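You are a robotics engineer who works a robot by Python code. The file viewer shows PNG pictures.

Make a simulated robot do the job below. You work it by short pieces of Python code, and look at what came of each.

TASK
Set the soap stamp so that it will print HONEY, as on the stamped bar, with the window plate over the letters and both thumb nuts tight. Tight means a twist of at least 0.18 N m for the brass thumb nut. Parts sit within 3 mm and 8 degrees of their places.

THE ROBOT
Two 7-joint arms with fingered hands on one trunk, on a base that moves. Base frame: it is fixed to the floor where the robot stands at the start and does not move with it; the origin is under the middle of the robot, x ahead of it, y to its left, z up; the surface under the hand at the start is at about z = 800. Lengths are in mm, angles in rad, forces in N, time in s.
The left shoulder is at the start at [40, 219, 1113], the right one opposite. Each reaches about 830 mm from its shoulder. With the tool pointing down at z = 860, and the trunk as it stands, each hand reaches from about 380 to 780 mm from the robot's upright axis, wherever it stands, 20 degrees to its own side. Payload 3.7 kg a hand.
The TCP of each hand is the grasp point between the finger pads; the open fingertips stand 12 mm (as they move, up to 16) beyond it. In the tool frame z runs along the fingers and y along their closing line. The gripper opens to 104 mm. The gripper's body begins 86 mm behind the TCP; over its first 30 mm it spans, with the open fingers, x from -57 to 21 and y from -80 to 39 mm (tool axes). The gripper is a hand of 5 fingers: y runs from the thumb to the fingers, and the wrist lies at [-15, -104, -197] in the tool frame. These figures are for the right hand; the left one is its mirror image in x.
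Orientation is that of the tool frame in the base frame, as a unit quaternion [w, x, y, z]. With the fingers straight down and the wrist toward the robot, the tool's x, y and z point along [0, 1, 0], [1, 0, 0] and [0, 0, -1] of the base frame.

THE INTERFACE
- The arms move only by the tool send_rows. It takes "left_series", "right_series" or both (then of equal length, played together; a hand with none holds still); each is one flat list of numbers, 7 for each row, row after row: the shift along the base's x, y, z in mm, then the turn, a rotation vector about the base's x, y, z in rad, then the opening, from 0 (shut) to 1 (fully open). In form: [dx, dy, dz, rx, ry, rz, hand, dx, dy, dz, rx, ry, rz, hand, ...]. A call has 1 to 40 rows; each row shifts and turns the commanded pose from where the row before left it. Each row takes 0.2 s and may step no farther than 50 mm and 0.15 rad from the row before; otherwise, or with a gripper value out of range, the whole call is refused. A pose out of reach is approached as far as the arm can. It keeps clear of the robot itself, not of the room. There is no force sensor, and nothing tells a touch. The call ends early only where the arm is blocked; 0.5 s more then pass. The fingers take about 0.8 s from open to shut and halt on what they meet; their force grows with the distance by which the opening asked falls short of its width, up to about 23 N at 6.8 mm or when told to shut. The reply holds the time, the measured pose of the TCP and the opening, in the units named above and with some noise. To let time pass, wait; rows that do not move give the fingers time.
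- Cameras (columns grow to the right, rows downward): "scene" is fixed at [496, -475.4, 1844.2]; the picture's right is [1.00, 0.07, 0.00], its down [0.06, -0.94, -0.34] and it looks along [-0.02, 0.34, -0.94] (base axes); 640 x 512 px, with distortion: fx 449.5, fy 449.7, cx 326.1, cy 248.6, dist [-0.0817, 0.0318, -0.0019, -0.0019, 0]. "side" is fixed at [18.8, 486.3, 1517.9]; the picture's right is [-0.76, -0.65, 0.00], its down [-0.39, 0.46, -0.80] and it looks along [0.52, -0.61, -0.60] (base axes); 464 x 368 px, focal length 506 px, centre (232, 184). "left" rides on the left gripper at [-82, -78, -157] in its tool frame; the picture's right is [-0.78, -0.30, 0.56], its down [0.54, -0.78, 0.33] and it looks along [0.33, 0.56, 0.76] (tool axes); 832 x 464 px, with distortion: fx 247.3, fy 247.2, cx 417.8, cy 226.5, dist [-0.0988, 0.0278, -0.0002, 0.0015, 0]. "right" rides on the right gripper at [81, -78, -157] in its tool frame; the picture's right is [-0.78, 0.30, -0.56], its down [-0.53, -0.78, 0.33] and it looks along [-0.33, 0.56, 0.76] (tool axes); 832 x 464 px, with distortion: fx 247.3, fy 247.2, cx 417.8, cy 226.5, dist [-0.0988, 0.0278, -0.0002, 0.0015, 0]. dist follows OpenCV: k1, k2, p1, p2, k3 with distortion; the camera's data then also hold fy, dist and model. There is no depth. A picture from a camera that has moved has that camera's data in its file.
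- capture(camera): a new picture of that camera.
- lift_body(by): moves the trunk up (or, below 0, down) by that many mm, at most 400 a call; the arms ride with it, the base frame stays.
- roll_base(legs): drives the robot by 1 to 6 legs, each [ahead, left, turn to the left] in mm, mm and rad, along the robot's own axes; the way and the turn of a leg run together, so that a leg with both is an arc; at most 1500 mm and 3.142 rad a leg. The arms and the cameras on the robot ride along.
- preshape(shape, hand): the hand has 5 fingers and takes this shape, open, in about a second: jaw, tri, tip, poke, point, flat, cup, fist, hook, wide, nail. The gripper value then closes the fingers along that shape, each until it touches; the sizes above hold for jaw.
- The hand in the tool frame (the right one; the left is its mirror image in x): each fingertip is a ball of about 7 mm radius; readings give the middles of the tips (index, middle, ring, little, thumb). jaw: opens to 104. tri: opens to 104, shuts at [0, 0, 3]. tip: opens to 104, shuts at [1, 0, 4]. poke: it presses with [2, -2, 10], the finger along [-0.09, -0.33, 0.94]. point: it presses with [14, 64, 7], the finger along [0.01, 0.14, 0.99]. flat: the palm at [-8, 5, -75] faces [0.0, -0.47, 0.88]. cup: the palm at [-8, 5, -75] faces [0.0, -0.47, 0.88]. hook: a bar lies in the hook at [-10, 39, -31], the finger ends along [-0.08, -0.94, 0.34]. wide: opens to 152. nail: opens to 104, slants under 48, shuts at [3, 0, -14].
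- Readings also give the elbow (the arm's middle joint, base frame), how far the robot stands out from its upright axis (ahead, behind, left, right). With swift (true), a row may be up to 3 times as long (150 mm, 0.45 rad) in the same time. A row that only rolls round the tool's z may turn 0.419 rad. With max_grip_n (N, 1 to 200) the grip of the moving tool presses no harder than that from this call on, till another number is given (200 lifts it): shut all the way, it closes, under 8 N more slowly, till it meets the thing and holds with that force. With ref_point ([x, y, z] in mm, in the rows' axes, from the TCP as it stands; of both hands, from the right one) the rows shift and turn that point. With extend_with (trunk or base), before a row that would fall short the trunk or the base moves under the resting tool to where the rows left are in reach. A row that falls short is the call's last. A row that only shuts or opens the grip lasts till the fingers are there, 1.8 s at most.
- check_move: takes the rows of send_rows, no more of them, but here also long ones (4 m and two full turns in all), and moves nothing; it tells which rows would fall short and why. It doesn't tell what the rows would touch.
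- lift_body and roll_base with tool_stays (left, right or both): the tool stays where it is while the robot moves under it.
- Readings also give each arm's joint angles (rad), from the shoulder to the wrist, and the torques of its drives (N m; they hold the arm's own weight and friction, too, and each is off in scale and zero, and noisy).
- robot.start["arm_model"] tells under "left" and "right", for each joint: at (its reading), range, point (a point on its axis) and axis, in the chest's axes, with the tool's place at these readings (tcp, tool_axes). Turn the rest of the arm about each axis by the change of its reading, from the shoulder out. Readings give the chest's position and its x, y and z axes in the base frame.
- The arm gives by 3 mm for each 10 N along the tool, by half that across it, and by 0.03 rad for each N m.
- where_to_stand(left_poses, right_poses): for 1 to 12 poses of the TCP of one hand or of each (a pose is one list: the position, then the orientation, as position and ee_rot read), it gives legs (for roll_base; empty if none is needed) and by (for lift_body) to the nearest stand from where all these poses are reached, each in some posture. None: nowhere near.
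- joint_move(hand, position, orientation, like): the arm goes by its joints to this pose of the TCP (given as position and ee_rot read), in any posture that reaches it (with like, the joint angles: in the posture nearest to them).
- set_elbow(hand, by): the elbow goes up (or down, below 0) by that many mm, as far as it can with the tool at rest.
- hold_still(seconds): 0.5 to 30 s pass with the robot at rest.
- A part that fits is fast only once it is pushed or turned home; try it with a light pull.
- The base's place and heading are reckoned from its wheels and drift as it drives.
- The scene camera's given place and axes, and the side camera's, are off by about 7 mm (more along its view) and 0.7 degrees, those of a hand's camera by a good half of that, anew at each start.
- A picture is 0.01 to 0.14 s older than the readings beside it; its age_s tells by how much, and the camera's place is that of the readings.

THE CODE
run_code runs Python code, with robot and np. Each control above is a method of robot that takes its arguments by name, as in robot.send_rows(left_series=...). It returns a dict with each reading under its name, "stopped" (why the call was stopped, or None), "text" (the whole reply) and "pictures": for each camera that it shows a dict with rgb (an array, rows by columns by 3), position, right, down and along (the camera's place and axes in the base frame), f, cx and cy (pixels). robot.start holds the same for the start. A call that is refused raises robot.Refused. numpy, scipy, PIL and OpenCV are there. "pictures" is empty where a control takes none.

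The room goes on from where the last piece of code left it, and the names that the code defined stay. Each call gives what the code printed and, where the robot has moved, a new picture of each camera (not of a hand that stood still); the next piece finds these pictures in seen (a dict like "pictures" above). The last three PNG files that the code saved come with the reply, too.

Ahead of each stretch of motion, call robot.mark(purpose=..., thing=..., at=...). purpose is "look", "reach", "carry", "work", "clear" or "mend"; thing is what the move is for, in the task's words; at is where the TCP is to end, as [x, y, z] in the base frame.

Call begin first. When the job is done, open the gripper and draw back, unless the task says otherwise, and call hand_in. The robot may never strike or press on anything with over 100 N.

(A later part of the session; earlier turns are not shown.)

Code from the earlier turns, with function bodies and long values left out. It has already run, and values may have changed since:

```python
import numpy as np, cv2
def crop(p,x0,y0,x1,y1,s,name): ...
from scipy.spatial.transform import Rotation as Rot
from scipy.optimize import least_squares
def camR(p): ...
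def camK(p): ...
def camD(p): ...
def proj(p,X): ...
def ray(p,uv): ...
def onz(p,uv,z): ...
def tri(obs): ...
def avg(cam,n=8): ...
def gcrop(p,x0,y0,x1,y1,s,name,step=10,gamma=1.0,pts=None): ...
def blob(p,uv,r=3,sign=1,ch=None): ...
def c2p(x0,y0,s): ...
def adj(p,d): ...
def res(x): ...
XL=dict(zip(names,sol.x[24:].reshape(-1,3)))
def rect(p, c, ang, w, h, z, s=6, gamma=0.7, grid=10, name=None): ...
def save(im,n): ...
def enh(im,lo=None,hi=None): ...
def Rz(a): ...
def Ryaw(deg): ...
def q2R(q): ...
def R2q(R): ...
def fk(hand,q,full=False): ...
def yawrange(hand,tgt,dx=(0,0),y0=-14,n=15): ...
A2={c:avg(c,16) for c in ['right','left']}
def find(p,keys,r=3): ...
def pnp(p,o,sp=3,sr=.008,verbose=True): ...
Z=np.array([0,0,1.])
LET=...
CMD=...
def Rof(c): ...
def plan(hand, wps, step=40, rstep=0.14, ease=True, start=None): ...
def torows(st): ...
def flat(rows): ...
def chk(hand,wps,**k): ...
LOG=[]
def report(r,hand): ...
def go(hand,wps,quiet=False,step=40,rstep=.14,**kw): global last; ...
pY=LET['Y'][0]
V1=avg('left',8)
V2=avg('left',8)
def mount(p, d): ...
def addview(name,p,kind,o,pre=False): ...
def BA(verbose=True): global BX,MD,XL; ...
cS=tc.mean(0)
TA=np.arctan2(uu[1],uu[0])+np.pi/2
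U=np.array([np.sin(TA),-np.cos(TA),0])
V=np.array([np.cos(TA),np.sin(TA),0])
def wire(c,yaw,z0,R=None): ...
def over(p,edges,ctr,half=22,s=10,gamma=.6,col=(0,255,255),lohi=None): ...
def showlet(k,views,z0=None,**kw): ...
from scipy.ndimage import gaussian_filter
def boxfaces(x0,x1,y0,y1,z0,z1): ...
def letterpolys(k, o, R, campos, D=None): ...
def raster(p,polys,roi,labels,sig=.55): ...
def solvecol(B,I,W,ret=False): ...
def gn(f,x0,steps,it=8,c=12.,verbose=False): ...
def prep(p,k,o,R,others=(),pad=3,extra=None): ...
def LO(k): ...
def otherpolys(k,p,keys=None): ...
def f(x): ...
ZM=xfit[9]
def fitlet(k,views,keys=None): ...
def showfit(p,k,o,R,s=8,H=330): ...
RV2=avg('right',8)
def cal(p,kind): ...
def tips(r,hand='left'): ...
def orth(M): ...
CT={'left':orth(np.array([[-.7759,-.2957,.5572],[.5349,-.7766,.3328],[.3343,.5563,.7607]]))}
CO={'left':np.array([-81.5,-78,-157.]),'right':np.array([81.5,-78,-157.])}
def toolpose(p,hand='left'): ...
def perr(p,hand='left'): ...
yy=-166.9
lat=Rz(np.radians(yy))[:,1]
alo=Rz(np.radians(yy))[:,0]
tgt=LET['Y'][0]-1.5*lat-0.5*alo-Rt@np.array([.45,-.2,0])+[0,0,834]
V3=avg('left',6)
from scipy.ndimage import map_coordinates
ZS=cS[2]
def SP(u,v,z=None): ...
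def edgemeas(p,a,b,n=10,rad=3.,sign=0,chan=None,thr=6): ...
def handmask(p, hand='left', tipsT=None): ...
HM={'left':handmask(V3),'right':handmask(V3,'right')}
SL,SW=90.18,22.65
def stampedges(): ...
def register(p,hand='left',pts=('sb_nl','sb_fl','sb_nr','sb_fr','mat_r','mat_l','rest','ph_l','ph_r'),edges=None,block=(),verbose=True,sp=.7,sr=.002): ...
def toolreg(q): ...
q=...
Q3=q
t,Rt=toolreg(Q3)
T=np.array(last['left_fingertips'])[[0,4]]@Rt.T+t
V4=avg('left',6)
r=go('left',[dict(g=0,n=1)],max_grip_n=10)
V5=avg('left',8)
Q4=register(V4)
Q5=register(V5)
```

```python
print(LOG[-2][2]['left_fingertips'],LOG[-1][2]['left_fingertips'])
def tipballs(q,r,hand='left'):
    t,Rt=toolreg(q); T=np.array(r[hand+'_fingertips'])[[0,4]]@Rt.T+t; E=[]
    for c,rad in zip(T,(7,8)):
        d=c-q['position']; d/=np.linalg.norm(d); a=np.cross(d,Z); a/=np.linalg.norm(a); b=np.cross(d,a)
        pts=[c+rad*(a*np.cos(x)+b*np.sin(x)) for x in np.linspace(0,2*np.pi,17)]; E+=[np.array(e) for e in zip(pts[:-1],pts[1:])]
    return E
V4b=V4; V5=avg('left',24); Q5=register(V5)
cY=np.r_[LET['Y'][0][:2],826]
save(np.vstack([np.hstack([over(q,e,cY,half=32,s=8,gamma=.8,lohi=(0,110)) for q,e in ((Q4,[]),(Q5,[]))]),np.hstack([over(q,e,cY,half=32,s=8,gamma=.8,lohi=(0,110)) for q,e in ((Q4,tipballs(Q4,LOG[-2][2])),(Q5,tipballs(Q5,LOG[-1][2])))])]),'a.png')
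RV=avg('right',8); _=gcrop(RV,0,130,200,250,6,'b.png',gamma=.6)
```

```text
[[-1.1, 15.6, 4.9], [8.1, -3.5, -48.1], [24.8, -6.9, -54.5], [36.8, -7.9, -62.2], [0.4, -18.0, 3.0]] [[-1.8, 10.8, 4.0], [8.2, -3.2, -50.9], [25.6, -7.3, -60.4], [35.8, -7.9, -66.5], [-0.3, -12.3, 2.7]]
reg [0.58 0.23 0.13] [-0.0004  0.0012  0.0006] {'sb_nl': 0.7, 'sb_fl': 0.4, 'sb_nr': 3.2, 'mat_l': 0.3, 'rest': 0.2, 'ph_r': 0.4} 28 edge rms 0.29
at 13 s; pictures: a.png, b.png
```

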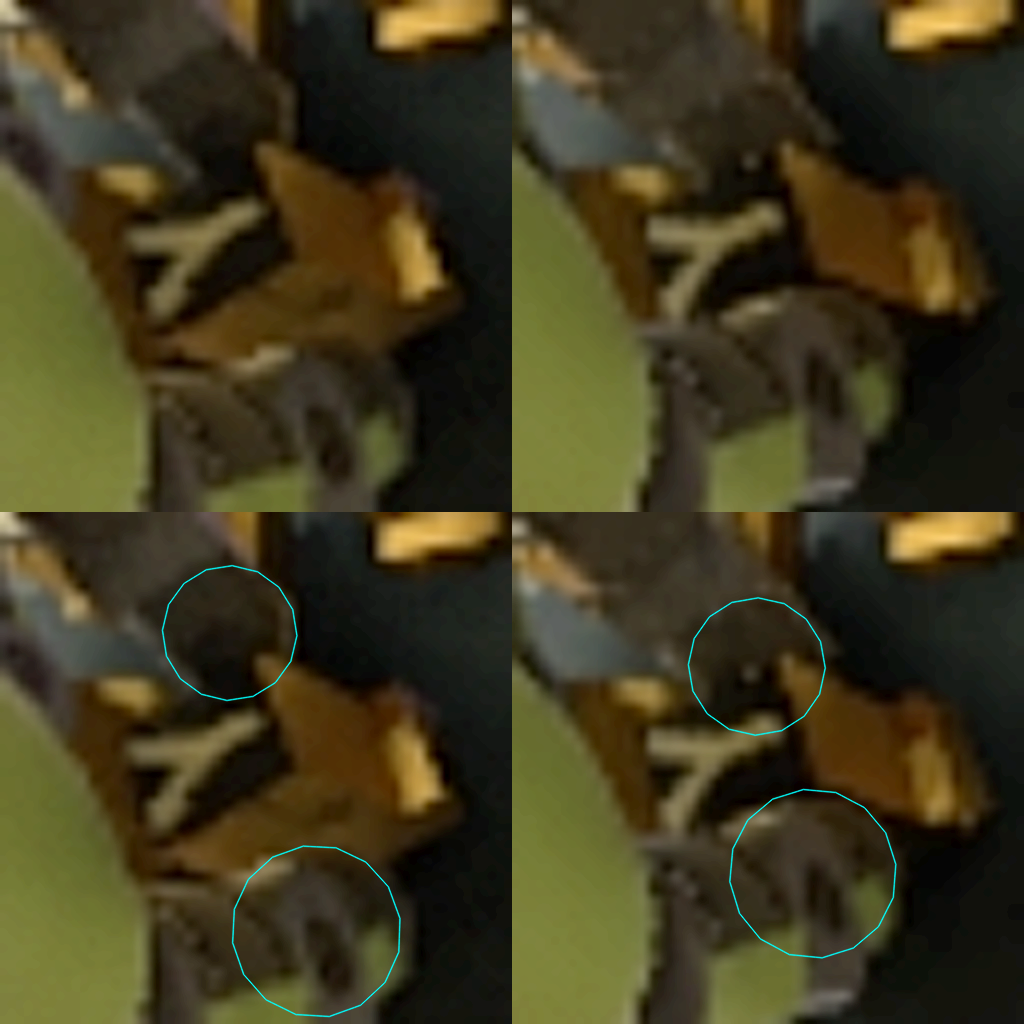

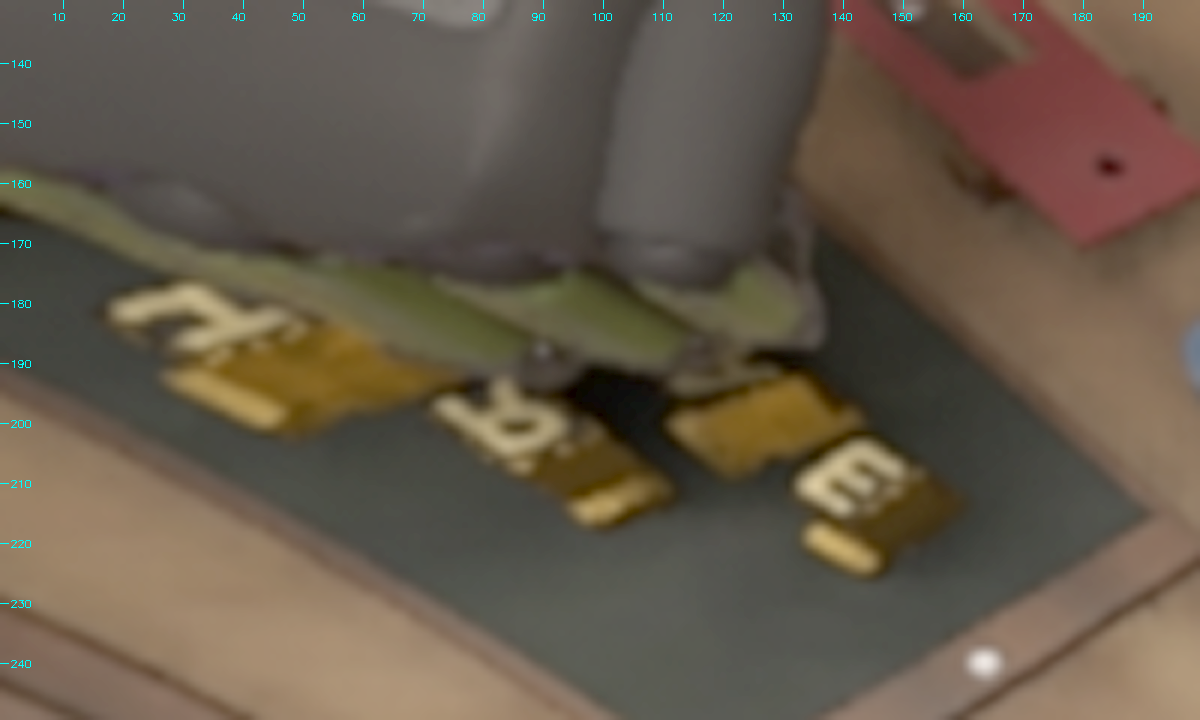

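```python
def thumbpoly(q,r,hand='left',grow=1.):
    # image mask of the thumb's last links
    t,Rt=toolreg(q); c=np.array(r[hand+'_fingertips'][4]); m=np.zeros(q['rgb'].shape[:2],np.uint8)
    for off,rad in (((0,0,0),8),((0,-4,-8),8.5),((0,-8,-15),9.5),((0,-12,-27),10)):
        X=(c+off)@Rt.T+t; uv=proj(q,X); rr=(rad+grow)*q['f']/((X-q['position'])@q['along'])
        cv2.circle(m,tuple(np.round(uv*16).astype(int).tolist()),int(rr*16),1,-1,8,4)
    return m
def fit6(q,k,o,R,mask=None,others=(),prior=(3,3,1,.15,.15,.3),bgpolys=None,pad=3,it=10):
    for rep in range(2):
        roi,I,W=prep(q,k,o,R,others,pad)
        if mask is not None: W=W*(1-mask[roi[1]:roi[3],roi[0]:roi[2]])
        if rep==0: o0,R0_=o,R; x=np.zeros(6)
        def pose(x):
            dR=Rot.from_rotvec(x[3:]).as_matrix(); c=o0+R0_@[0,0,20]; return c+x[:3]+dR@(o0-c),dR@R0_
        def f(x):
            o1,R1=pose(x); return np.r_[solvecol(raster(q,(bgpolys or [])+letterpolys(k,o1,R1,q['position']),roi,['bg']),I,W),25*x/np.array(prior)]
        x,e=gn(f,x,np.minimum([.25,.25,.4,.02,.02,.02],np.array(prior)),it=it); o,R=pose(x)
    M=solvecol(raster(q,(bgpolys or [])+letterpolys(k,o,R,q['position']),roi,['bg']),I,W,True)
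    im=np.hstack([I,M*(.4+.6*W[...,None])]).clip(0,255).astype(np.uint8); im=cv2.resize(im,None,fx=9,fy=9,interpolation=cv2.INTER_CUBIC)
    return o,R,e,im
def ypr(R): 
    yaw=np.degrees(np.arctan2(R[1,0],R[0,0])); return np.round([yaw,np.degrees(R[:,2]@U),np.degrees(R[:,2]@V)],1)
ims=[]
for q,r,y0 in ((Q4,LOG[-2][2],-77),(Q5,LOG[-1][2],-90)):
    o,R,e,im=fit6(q,'Y',LO('Y')[0],Rz(np.radians(y0)),thumbpoly(q,r)); ims.append(im)
    t,Rt=toolreg(q); T=np.array(r['left_fingertips'])[[0,4]]@Rt.T+t
    print(o.round(1),ypr(R),e,'tips in letter',((T-o)@R).round(1))
Hh=max(i.shape[1] for i in ims); save(np.vstack([np.pad(i,((0,0),(0,Hh-i.shape[1]),(0,0))) for i in ims]),'a.png')
```

```text
[569.5  92.6 801.3] [-78.5   5.3   0.8] 9.77018596126781 tips in letter [[ -5.9 -12.2  28. ]
 [ -5.4  21.5  29.2]]
[573.1  95.  805.3] [-81.6   4.4  -2.9] 7.756636409040221 tips in letter [[ -3.2 -10.5  25.4]
 [ -3.6  12.7  25. ]]
at 13 s; pictures: a.png
```

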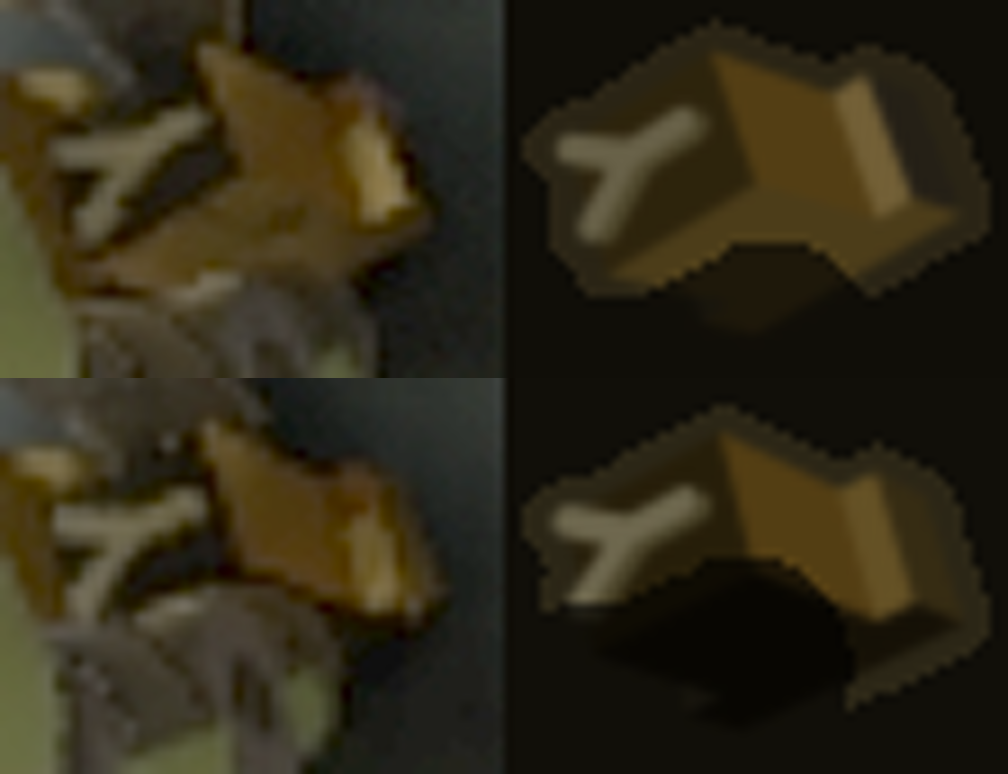

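```python
o,R,e,im=fit6(Q5,'Y',np.r_[571.5,93.3,ZM],Rz(np.radians(-82)),thumbpoly(Q5,LOG[-1][2]),prior=(3,3,.1,.02,.02,.3)); print(o,ypr(R),e)
t,Rt=toolreg(Q5); HOLD=dict(k='Y',o=Rt.T@(o-t),R=Rt.T@R); print(HOLD['o'])
YS=np.degrees(TA)
def handfor(o_goal,yaw_goal=None):
    # hand yaw and position (upright hand) that bring the held letter's foot centre to o_goal
    c=CMD['left']; Rl=Rof(c)@HOLD['R']; dy=((YS if yaw_goal is None else yaw_goal)-np.degrees(np.arctan2(Rl[1,0],Rl[0,0])))
    return dy
dy=(YS-ypr(R)[0]); yaw2=CMD['left']['yaw']+dy; print(yaw2)
goal=SP(-26.5,0,ZS+6)-Ryaw(yaw2)@HOLD['o']; print(goal)
robot.mark(purpose='carry',thing='letter Y',at=[float(x) for x in goal-[0,0,14]])
p0=CMD['left']['p']
wps=[dict(d=[0,0,8],n=1),dict(d=[0,0,20],n=1),dict(d=[-3,1,18],yaw=CMD['left']['yaw']+4,n=1),dict(p=np.r_[goal[:2],p0[2]+46]+[8,-5,0],yaw=yaw2-4),dict(p=goal+[0,0,6],yaw=yaw2,n=1),dict(p=goal,n=1)]
chk('left',wps)
r=go('left',wps)
V6=avg('left',12); SD6=avg('side',4); print(r['left_fingertips'])
```

```text
[572.9120855   94.70056195 805.81054801] [-81.9   2.9  -2.3] 7.806569970075369
[ 1.38750757 -1.0191099  28.21600905]
-98.6032795323623
[451.47280053 164.6164715  861.33291259]
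13 every row is in reach
left t 16.4 cmd [451.5 164.6 861.3] -98.6 err [-0.3 -1.2  1. ] [0.    0.002 0.002] w 7.5 stop None
[[-1.8, 10.8, 4.0], [8.5, -2.2, -59.5], [25.0, -3.9, -64.6], [37.1, -4.8, -71.6], [-2.2, -12.4, 2.9]]
at 16 s; pictures: scene, left, side
```

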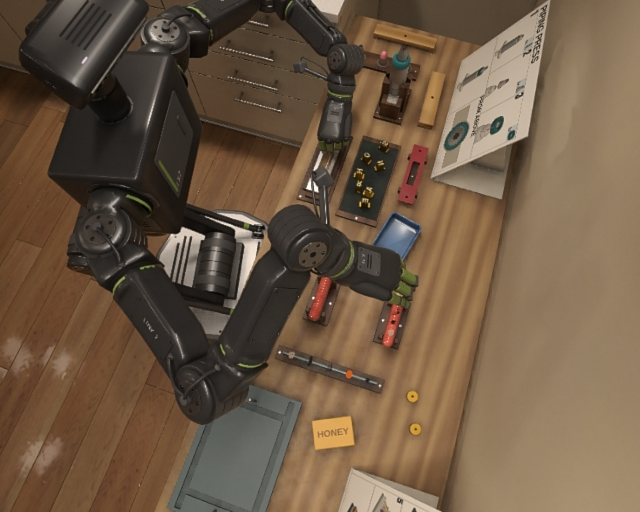

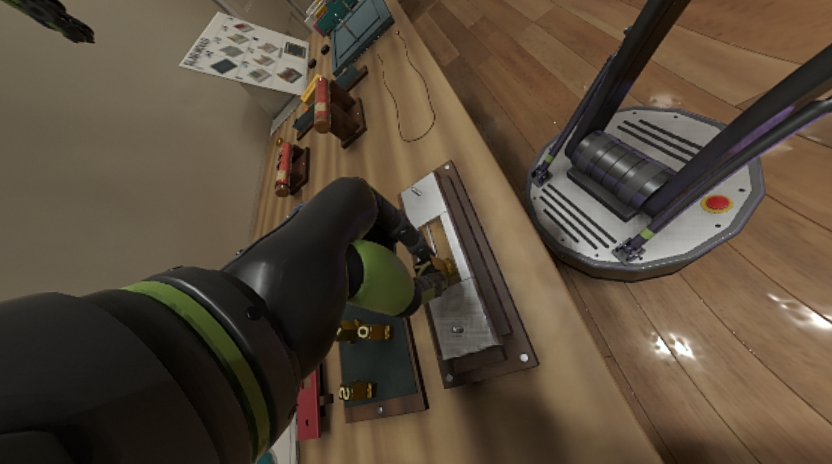

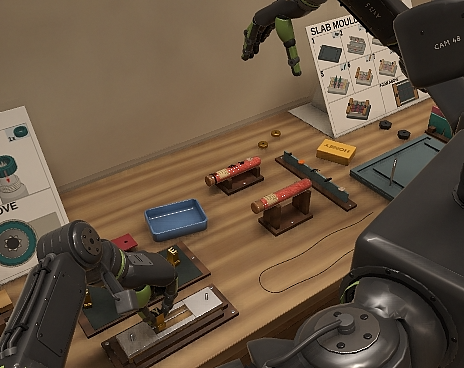

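```python
Q6=register(V6)
t,Rt=toolreg(Q6); o=t+Rt@HOLD['o']; R=Rt@HOLD['R']
def uvz(X): d=X-cS; return np.round([d@U,d@V,d[2]],2)
print(uvz(o),ypr(R))
PL,PW=35.4,13.5
def pocketwire():
    c=[SP(-PL,-PW),SP(PL,-PW),SP(PL,PW),SP(-PL,PW)]; return [np.array([c[i],c[(i+1)%4]]) for i in range(4)]+[np.array(e[:2]) for e in stampedges()]
SDc=cal(SD6,'side')
W=list(wire(o,0,o[2],R))+pocketwire(); ctr=o+[0,0,10]
save(np.vstack([np.hstack([over(Q6,e,ctr,half=32,s=9,gamma=.7),over(SDc,e,ctr,half=18,s=16,gamma=.7)]) for e in ([],W)]),'a.png')
```

```text
reg [-0.43  0.41  0.05] [-0.0023 -0.0003 -0.0019] {'sb_nl': 0.6, 'sb_fl': 0.1, 'sb_nr': 0.4, 'mat_l': 0.8, 'ph_l': 0.3} 33 edge rms 0.32
[-26.14  -0.69   6.44] [-13.4   3.2   1.6]
at 16 s; pictures: a.png
```

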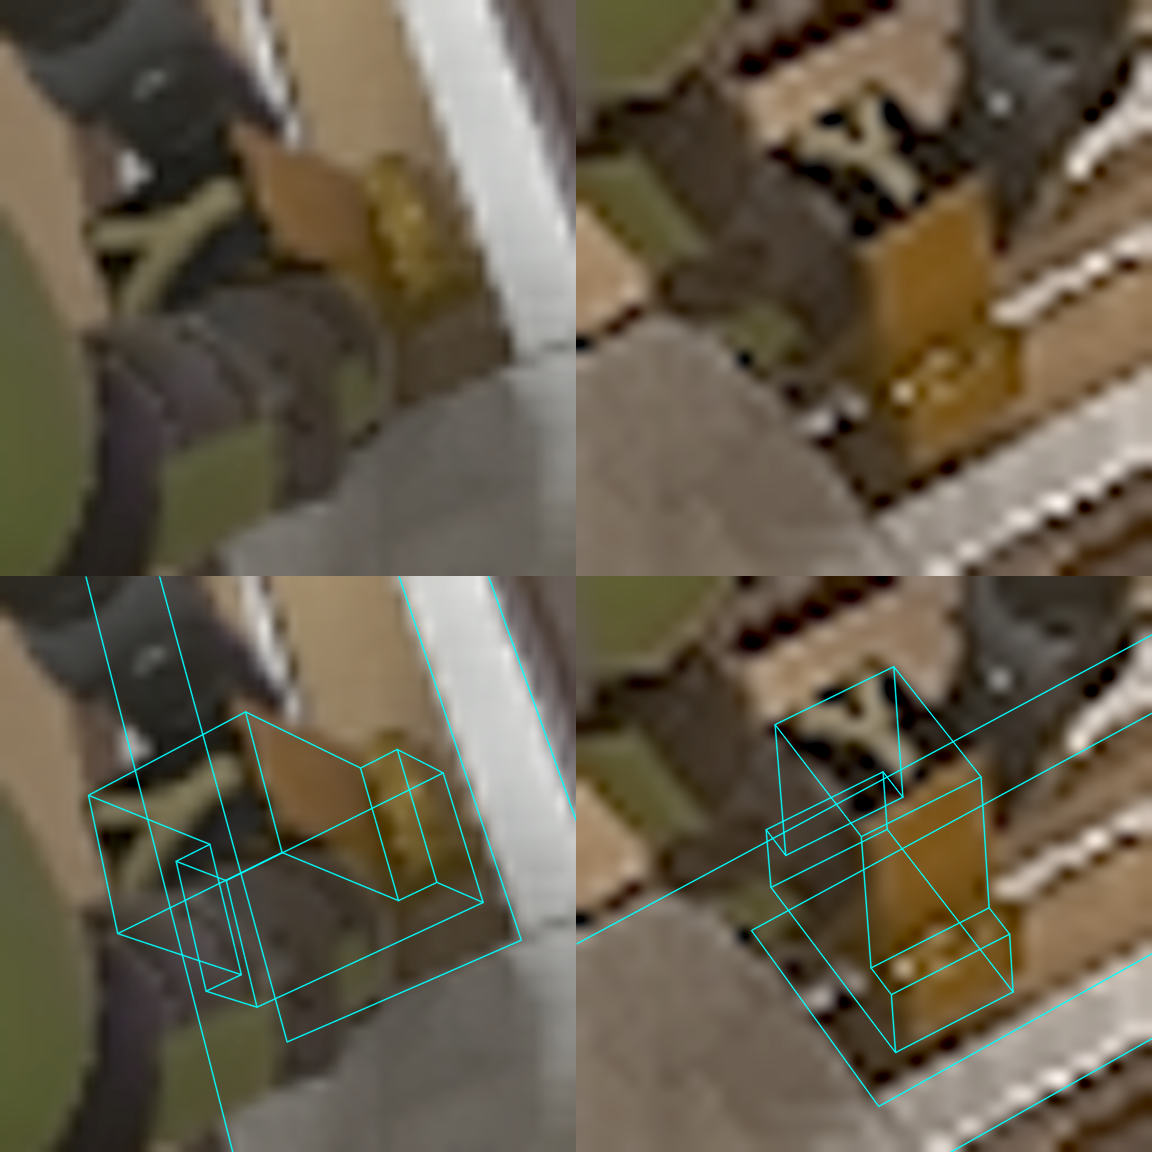

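```python
PD=8.
def stamppolys(campos):
    P_=lambda u,v,dz:SP(u,v,ZS+dz)
    out=[('floor',np.array([P_(-PL,-PW,0),P_(PL,-PW,0),P_(PL,PW,0),P_(-PL,PW,0)]))]
    c=uvz(campos)
    if c[1]<PW: out.append(('wallf',np.array([P_(-PL,PW,0),P_(PL,PW,0),P_(PL,PW,-PD),P_(-PL,PW,-PD)])))
    if c[1]>-PW: out.append(('walln',np.array([P_(-PL,-PW,0),P_(PL,-PW,0),P_(PL,-PW,-PD),P_(-PL,-PW,-PD)])))
    if c[0]>-PL: out.append(('walll',np.array([P_(-PL,-PW,0),P_(-PL,PW,0),P_(-PL,PW,-PD),P_(-PL,-PW,-PD)])))
    if c[0]<PL: out.append(('wallr',np.array([P_(PL,-PW,0),P_(PL,PW,0),P_(PL,PW,-PD),P_(PL,-PW,-PD)])))
    out.append(('rib',np.array([P_(-PL,4.6,-5),P_(PL,4.6,-5),P_(PL,6.8,-5),P_(-PL,6.8,-5)])))
    for n,(u0,u1,v0,v1) in dict(tn=(-PL,PL,-SW,-PW),tf=(-PL,PL,PW,SW),tl=(-SL,-PL,-SW,SW),tr=(PL,SL,-SW,SW)).items():
        out.append((n,np.array([P_(u0,v0,0),P_(u1,v0,0),P_(u1,v1,0),P_(u0,v1,0)])))
    return out
def fingerpolys(campos,r,tool,hand='left',which=0):
    t,Rt=tool; c=np.array(r[hand+'_fingertips'][which]); out=[]
    offs=[((0,0,0),7),((0,3,-4.5),7),((0,6.5,-9),7.2),((0,10,-14),7.5),((0,14,-20),8)] if which==0 else [((0,0,0),8),((0,-2,-4),8),((0,-4,-8),8.5),((0,-8,-15),9.5),((0,-12,-27),10)]
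    for off,rad in offs:
        X=(c+off)@Rt.T+t; d=X-campos; d/=np.linalg.norm(d); a=np.cross(d,Z); a/=np.linalg.norm(a); b=np.cross(d,a)
        out.append(('fing%d'%which,np.array([X+rad*(a*np.cos(x)+b*np.sin(x)) for x in np.linspace(0,2*np.pi,17)[:-1]])))
    return out
def solvecol2(B,I,W,labels,ret=False):
    h,w=W.shape; yy_,xx_=np.mgrid[-1:1:h*1j,-1:1:w*1j]; cols=[B]; lam=[1e-2]*B.shape[-1]; n=B.shape[-1]
    cols+=[B*xx_[...,None],B*yy_[...,None]]; lam+=[(.05 if l in('floor','bg','tn','tl','tr','tf') else .7) for l in labels]*2
    A=np.concatenate(cols,-1).reshape(h*w,-1); ww=W.ravel(); y=I.reshape(-1,3); m=y.mean(0)
    Aw=A*ww[:,None]; c=np.linalg.solve(Aw.T@A+np.diag(lam),Aw.T@(y-m))
    return (A@c+m).reshape(I.shape) if ret else ((A@c+m-y)*np.sqrt(ww)[:,None]).ravel()
def fitN(views,k,o0,R0_,prior=(3,3,.3,.1,.1,.3),pad=3,it=10,s=9):
    # views: (camera, back polys, front polys that are masked)
    x=np.zeros(6); o,R=o0,R0_
    def pose(x):
        dR=Rot.from_rotvec(x[3:]).as_matrix(); c=o0+R0_@[0,0,20]; return c+x[:3]+dR@(o0-c),dR@R0_
    for rep in range(2):
        pre=[prep(q,k,o,R,fr,pad) for q,bk,fr in views]
        def f(x,ret=False):
            o1,R1=pose(x); out=[]
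            for (q,bk,fr),(roi,I,W) in zip(views,pre):
                lab=['bg']; B=raster(q,bk+letterpolys(k,o1,R1,q['position']),roi,lab); out.append(solvecol2(B,I,W,lab,ret))
            return out if ret else np.r_[np.concatenate(out),25*x/np.array(prior)]
        x,e=gn(f,x,np.minimum([.25,.25,.4,.02,.02,.02],np.array(prior)),it=it); o,R=pose(x)
    ims=[]
    for M,(roi,I,W) in zip(f(x,True),pre):
        im=np.hstack([I,M*(.4+.6*W[...,None])]).clip(0,255).astype(np.uint8); ims.append(cv2.resize(im,(1000,int(1000*im.shape[0]/im.shape[1])),interpolation=cv2.INTER_CUBIC))
    return o,R,e,np.vstack(ims)
def heldview(q,r,tool,extra_back=(),extra_front=()):
    cp=q['position']; return (q,stamppolys(cp)+list(extra_back)+fingerpolys(cp,r,tool),fingerpolys(cp,r,tool,which=4)+list(extra_front))
tool=toolreg(Q6)
for vs in ([heldview(Q6,last,tool)],[heldview(SDc,last,tool)],[heldview(Q6,last,tool),heldview(SDc,last,tool)]):
    o1,R1,e,im=fitN(vs,'Y',o,Rz(np.radians(YS))); print(uvz(o1),ypr(R1),e)
save(im,'a.png')
```

```text
[-24.38  -1.63   6.44] [-6.7 -0.3  2.1] 7.035537424772633
[-24.83  -0.28   6.71] [-7.2  0.1  2.6] 14.988859113312614
[-25.45  -2.74   9.05] [-7.2 -0.6  1.6] 10.11543085449332
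at 16 s; pictures: a.png
```

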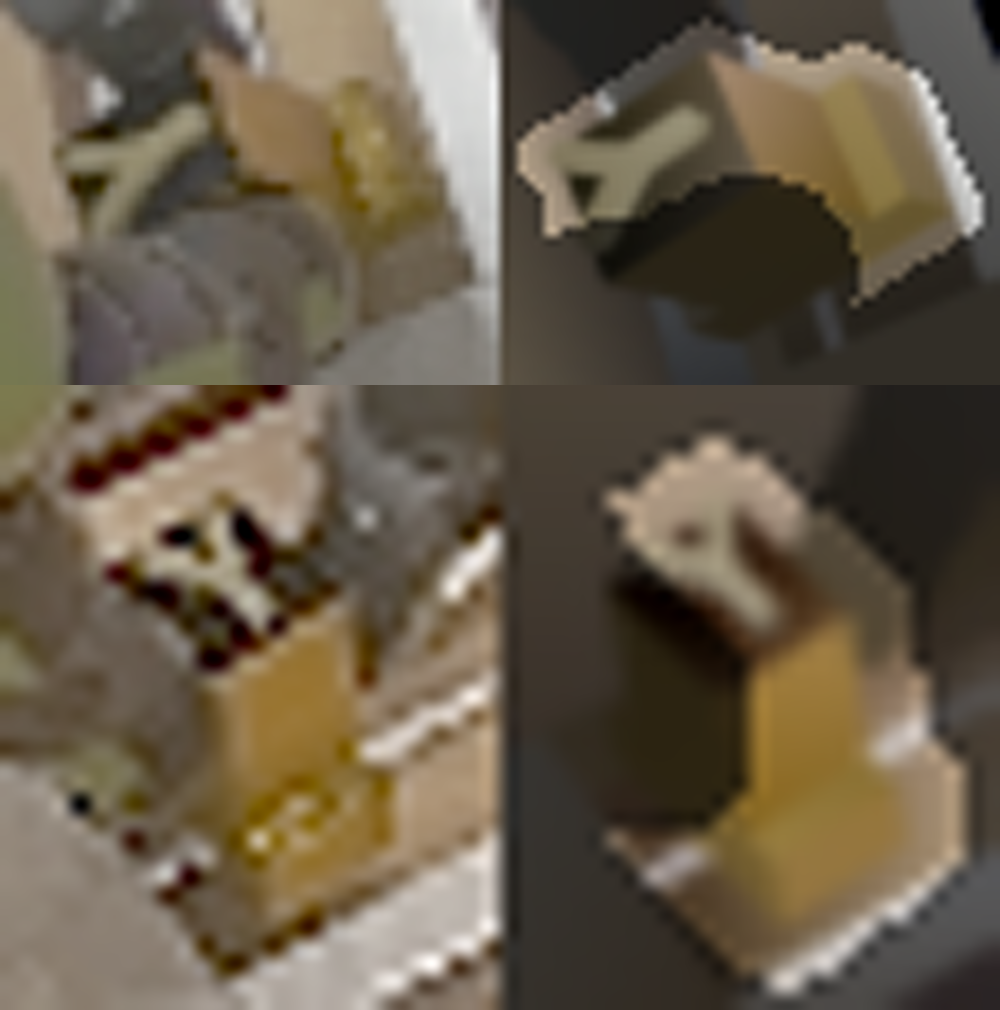

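```python
def sethold(k,o,R,tool):
    global HOLD
    t,Rt=tool; HOLD=dict(k=k,o=Rt.T@(o-t),R=Rt.T@R)
def moveheld(o_now,o_goal,dyaw=0,n=2,extra=None,**kw):
    # shift the held part's reference point from o_now to o_goal, turning about it
    c=CMD['left']; arm=Rof(c)@HOLD['o']; d=(o_goal-o_now)+arm-Rz(np.radians(dyaw))@arm
    return go('left',[dict(d=d,yaw=c['yaw']+dyaw,n=n)]+(extra or []),**kw)
o1=SP(-24.5,-1.2,ZS+6.44); sethold('Y',o1,Rz(np.radians(-7.5)),tool)
r=moveheld(o1,SP(-26.3,0,ZS+1.8),YS+7.5)
V7=avg('left',16); SD7=avg('side',4); Q7=register(V7); tool=toolreg(Q7); print(r['left_fingertips'])
def regside(p,block=()):
    q0=cal(p,'side'); q=q0
    for it in range(2):
        E=[e for a,b,n in stampedges() for e in edgemeas(q,a,b,n,1.5,sign=1,thr=15)]
        EX=np.array([e[0] for e in E]); Em=np.array([e[1] for e in E]); En=np.array([e[2] for e in E])
        def f(d): return np.r_[((proj(adj(q0,np.r_[d,0,0,0,0]),EX)-Em)*En).sum(1)/.3,d/2]
        s=least_squares(f,np.zeros(2),loss='cauchy'); q=adj(q0,np.r_[s.x,0,0,0,0])
    print('side',s.x.round(2),len(E)); return q
SDc=regside(SD7)
t,Rt=tool; o=t+Rt@HOLD['o']; R=Rt@HOLD['R']; print('pred',uvz(o),ypr(R))
for vs in ([heldview(SDc,last,tool)],[heldview(Q7,last,tool)]):
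    o1,R1,e,im=fitN(vs,'Y',o,R,prior=(3,3,.1,.1,.1,.3)); print(uvz(o1),ypr(R1),e)
W=list(wire(o1,0,o1[2],R1))+pocketwire(); ctr=o+[0,0,10]
save(np.vstack([np.hstack([over(Q7,e,ctr,half=32,s=9,gamma=.7),over(SDc,e,ctr,half=18,s=16,gamma=.7)]) for e in ([],W)]),'a.png')
```

```text
left t 17.3 cmd [453.1 166.1 856.7] -104.7 err [-0.4  0.1  0.9] [0.    0.002 0.004] w 7.5 stop None
reg [-0.06  0.53 -0.19] [-0.0031  0.002  -0.0024] {'sb_nl': 0.2, 'sb_fl': 0.3, 'sb_nr': 0.2, 'mat_l': 0.6, 'ph_l': 0.1} 28 edge rms 0.23
[[-1.8, 10.8, 4.0], [8.5, -2.2, -59.5], [25.0, -3.9, -64.6], [37.1, -4.8, -71.6], [-2.2, -12.4, 2.9]]
side [-0.84  0.01] 40
pred [-26.3   -0.27   1.74] [-13.4   0.1   0.1]
[-26.91   0.54   1.73] [-12.5   2.2   1.1] 14.923718131818253
[-26.24  -0.79   1.74] [-13.9   0.    2.6] 6.725541626680493
at 17 s; pictures: scene, left, side, a.png
```

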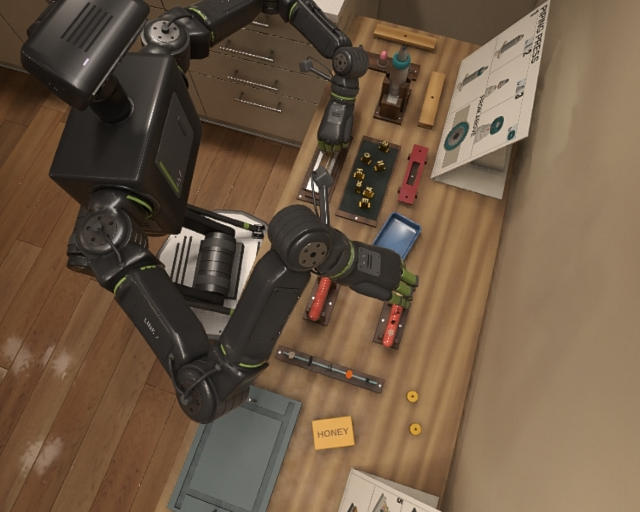

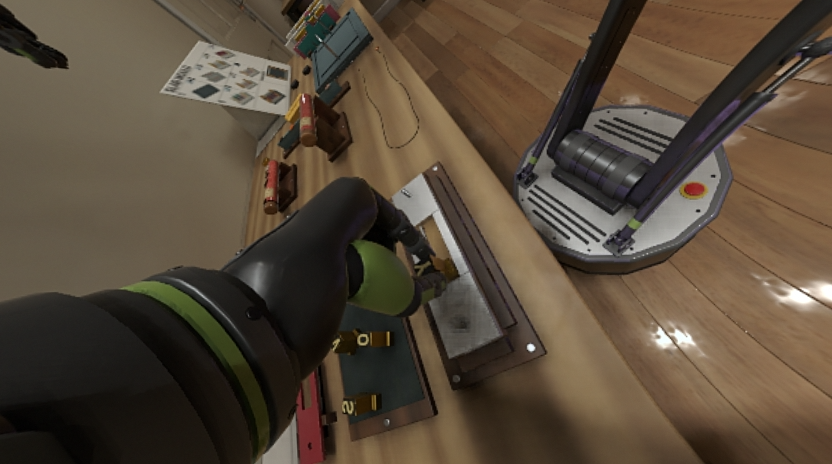

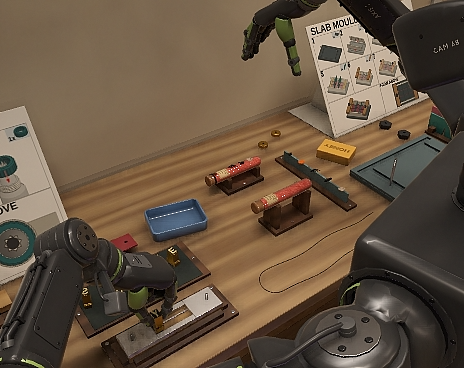

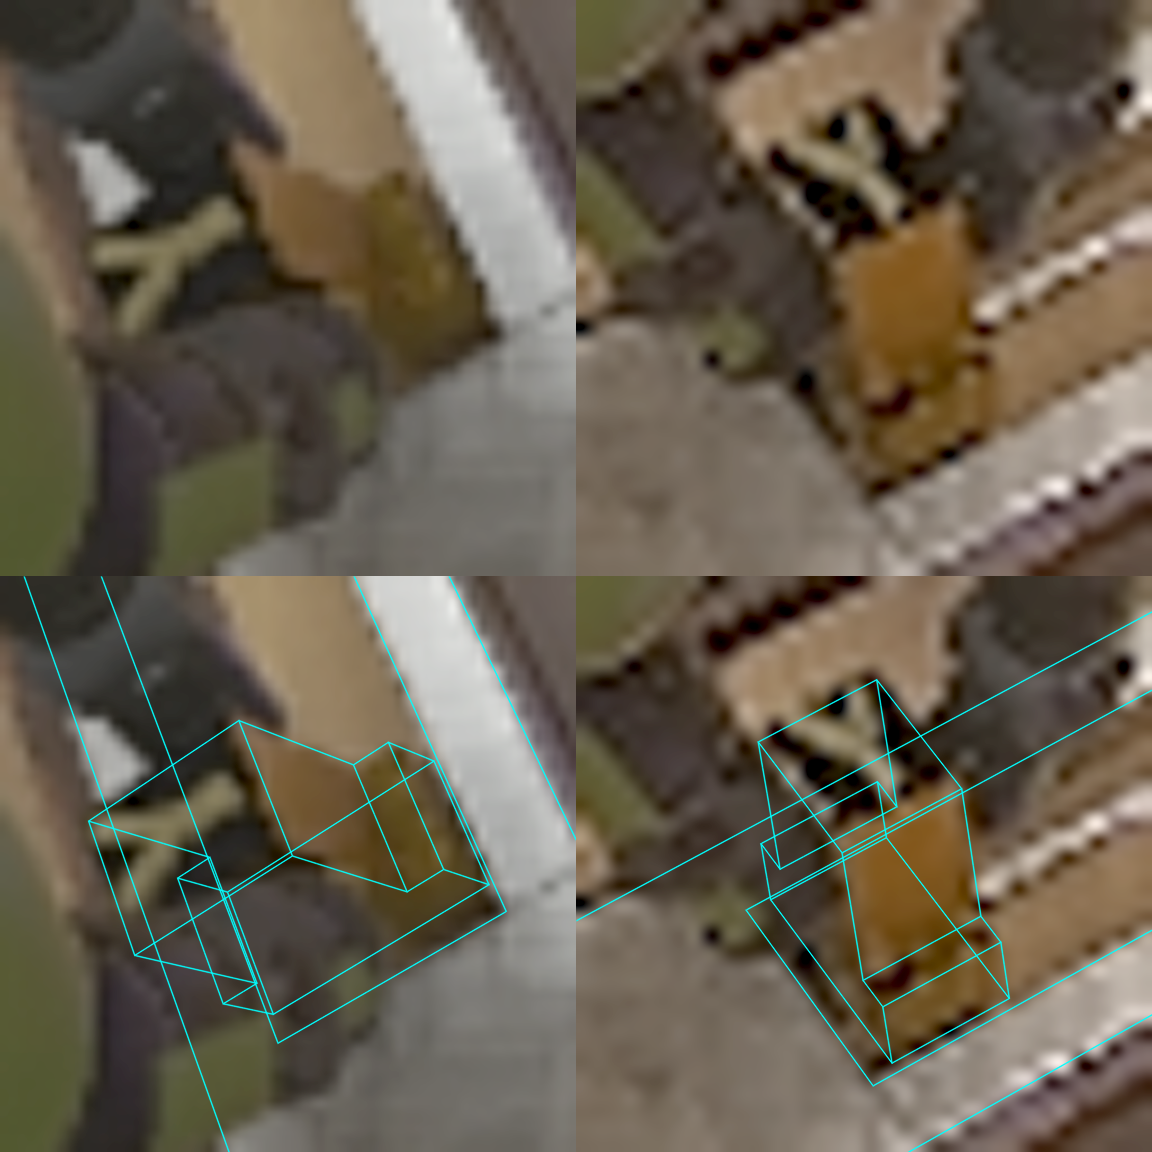

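```python
sethold('Y',o1,R1,tool)
r=go('left',[dict(d=0.5*V+[0,0,-1],n=1),dict(d=[0,0,-4],n=2)])
def look(k,n=12,show=True,back=(),front=(),prior=(3,3,.1,.1,.1,.3),side=True):
    global Q,tool,SDc,oL,RL
    Q=register(avg('left',n)); tool=toolreg(Q)
    t,Rt=tool; o=t+Rt@HOLD['o']; R=Rt@HOLD['R']; print('pred',uvz(o),ypr(R),'tips',last['left_fingertips'][0],last['left_fingertips'][4])
    oL,RL,e,im=fitN([heldview(Q,last,tool,back(Q) if back else (),front(Q) if front else ())],k,o,R,prior=prior); print('fit ',uvz(oL),ypr(RL),round(e,1))
    SDc=cal(avg('side',3),'side')
    if show:
        W=list(wire(oL,0,oL[2],RL))+pocketwire(); ctr=o+[0,0,12]
        save(np.vstack([np.hstack([over(Q,e,ctr,half=32,s=9,gamma=.7),over(SDc,e,ctr,half=18,s=16,gamma=.7)]) for e in ([],W)]),'a.png')
    return im
_=look('Y')
```

```text
left t 18.1 cmd [453.6 166.  851.7] -104.7 err [-0.2 -0.8  1.5] [0.002 0.004 0.006] w 7.5 stop None
reg [-0.91 -0.58  0.04] [-0.0001  0.0011 -0.001 ] {'sb_nl': 0.3, 'sb_fl': 0.2, 'sb_nr': 0.3, 'mat_l': 0.4, 'ph_l': 0.2} 29 edge rms 0.24
pred [-26.35  -0.12  -3.74] [-13.9  -0.    2.6] tips [-1.8, 10.8, 4.0] [-2.2, -12.4, 2.9]
fit  [-27.21   0.75  -3.69] [-13.5   1.6   0.7] 6.8
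at 18 s; pictures: scene, left, side, a.png
```

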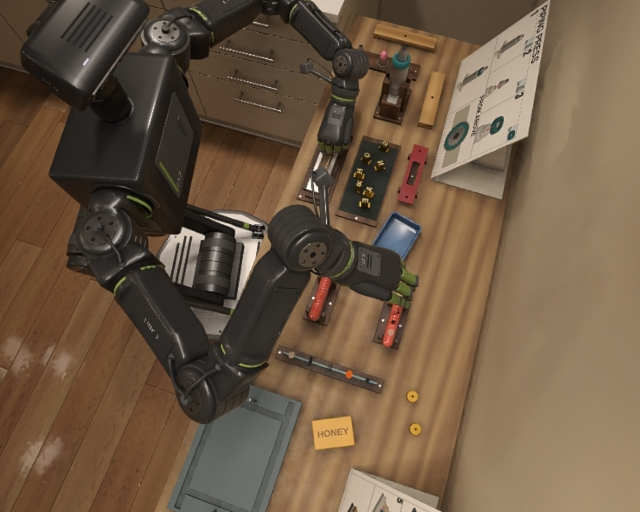

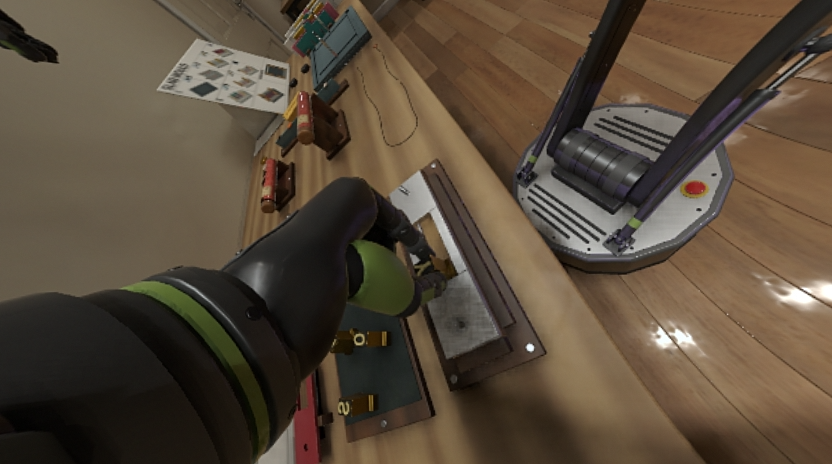

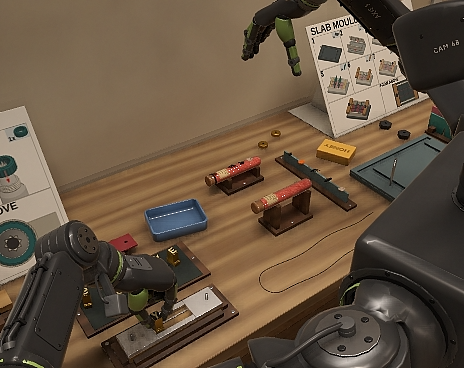

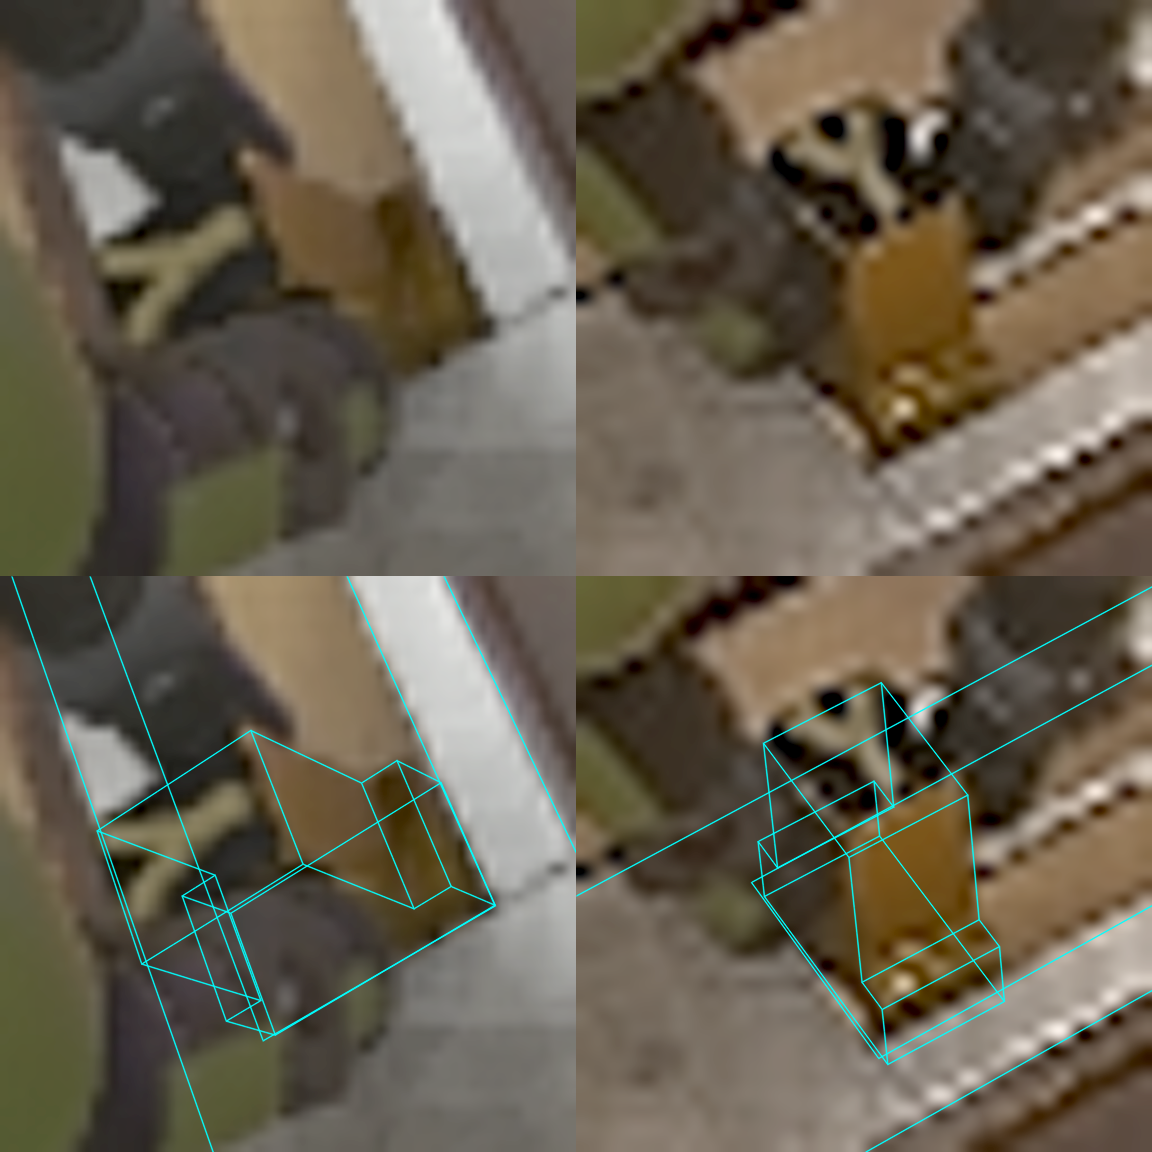

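```python
def clipz(pts,z):
    out=[]
    for a,b in zip(pts,np.roll(pts,-1,0)):
        if a[2]>=z: out.append(a)
        if (a[2]>=z)!=(b[2]>=z): out.append(a+(b-a)*(z-a[2])/(b[2]-a[2]))
    return np.array(out)
def scenepolys(q,k,o,R,back):
    cp=q['position']; lp=letterpolys(k,o,R,cp)
    sp=[b for b in back if b[0] in('floor','wallf','walln','walll','wallr','rib')]; tp=[b for b in back if b[0] in('tn','tf','tl','tr')]
    rest=[b for b in back if b[0] not in('floor','wallf','walln','walll','wallr','rib','tn','tf','tl','tr')]
    if not tp: return list(back)+lp
    up=[(n,clipz(p_,ZS)) for n,p_ in lp]; up=[u for u in up if len(u[1])>2]
    return sp+lp+tp+rest+up
def fitN(views,k,o0,R0_,prior=(3,3,.3,.1,.1,.3),pad=3,it=10,s=9):
    x=np.zeros(6); o,R=o0,R0_
    def pose(x):
        dR=Rot.from_rotvec(x[3:]).as_matrix(); c=o0+R0_@[0,0,20]; return c+x[:3]+dR@(o0-c),dR@R0_
    for rep in range(2):
        pre=[prep(q,k,o,R,fr,pad) for q,bk,fr in views]
        def f(x,ret=False):
            o1,R1=pose(x); out=[]
            for (q,bk,fr),(roi,I,W) in zip(views,pre):
                lab=['bg']; B=raster(q,scenepolys(q,k,o1,R1,bk),roi,lab); out.append(solvecol2(B,I,W,lab,ret))
            return out if ret else np.r_[np.concatenate(out),25*x/np.array(prior)]
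        x,e=gn(f,x,np.minimum([.25,.25,.4,.02,.02,.02],np.array(prior)),it=it); o,R=pose(x)
    ims=[]
    for M,(roi,I,W) in zip(f(x,True),pre):
        im=np.hstack([I,M*(.4+.6*W[...,None])]).clip(0,255).astype(np.uint8); ims.append(cv2.resize(im,(1000,int(1000*im.shape[0]/im.shape[1])),interpolation=cv2.INTER_CUBIC))
    return o,R,e,np.vstack(ims)
Q8=Q; _=look('Y',show=False)
r=go('left',[dict(d=[0,0,-4.6],n=2)])
_=look('Y')
save(np.hstack([gcrop(q,400,235,470,305,6,None,gamma=.7) for q in (Q7,Q8,Q)]),'b.png')
```

```text
reg [-0.9  -0.58  0.04] [-0.0001  0.0011 -0.001 ] {'sb_nl': 0.3, 'sb_fl': 0.2, 'sb_nr': 0.3, 'mat_l': 0.4, 'ph_l': 0.2} 29 edge rms 0.24
pred [-26.35  -0.11  -3.75] [-13.9  -0.    2.6] tips [-1.8, 10.8, 4.0] [-2.2, -12.4, 2.9]
fit  [-27.     0.54  -3.71] [-14.2   1.1   1.1] 6.8
left t 19.0 cmd [453.6 166.  847.1] -104.7 err [-0.   1.1  0.7] [0.002 0.002 0.006] w 7.5 stop None
reg [ 0.31 -0.79 -1.01] [-0.0008  0.0025 -0.0019] {'sb_nl': 0.2, 'sb_fl': 0.3, 'sb_nr': 0.3, 'mat_l': 0.8, 'ph_l': 0.2} 28 edge rms 0.28
pred [-26.98  -0.37  -7.74] [-13.9  -0.1   2.6] tips [-1.8, 10.8, 4.0] [-2.2, -12.4, 2.9]
fit  [-26.99   0.33  -7.87] [-14.1   0.2   1.2] 6.8
at 19 s; pictures: scene, left, side, a.png, b.png
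```

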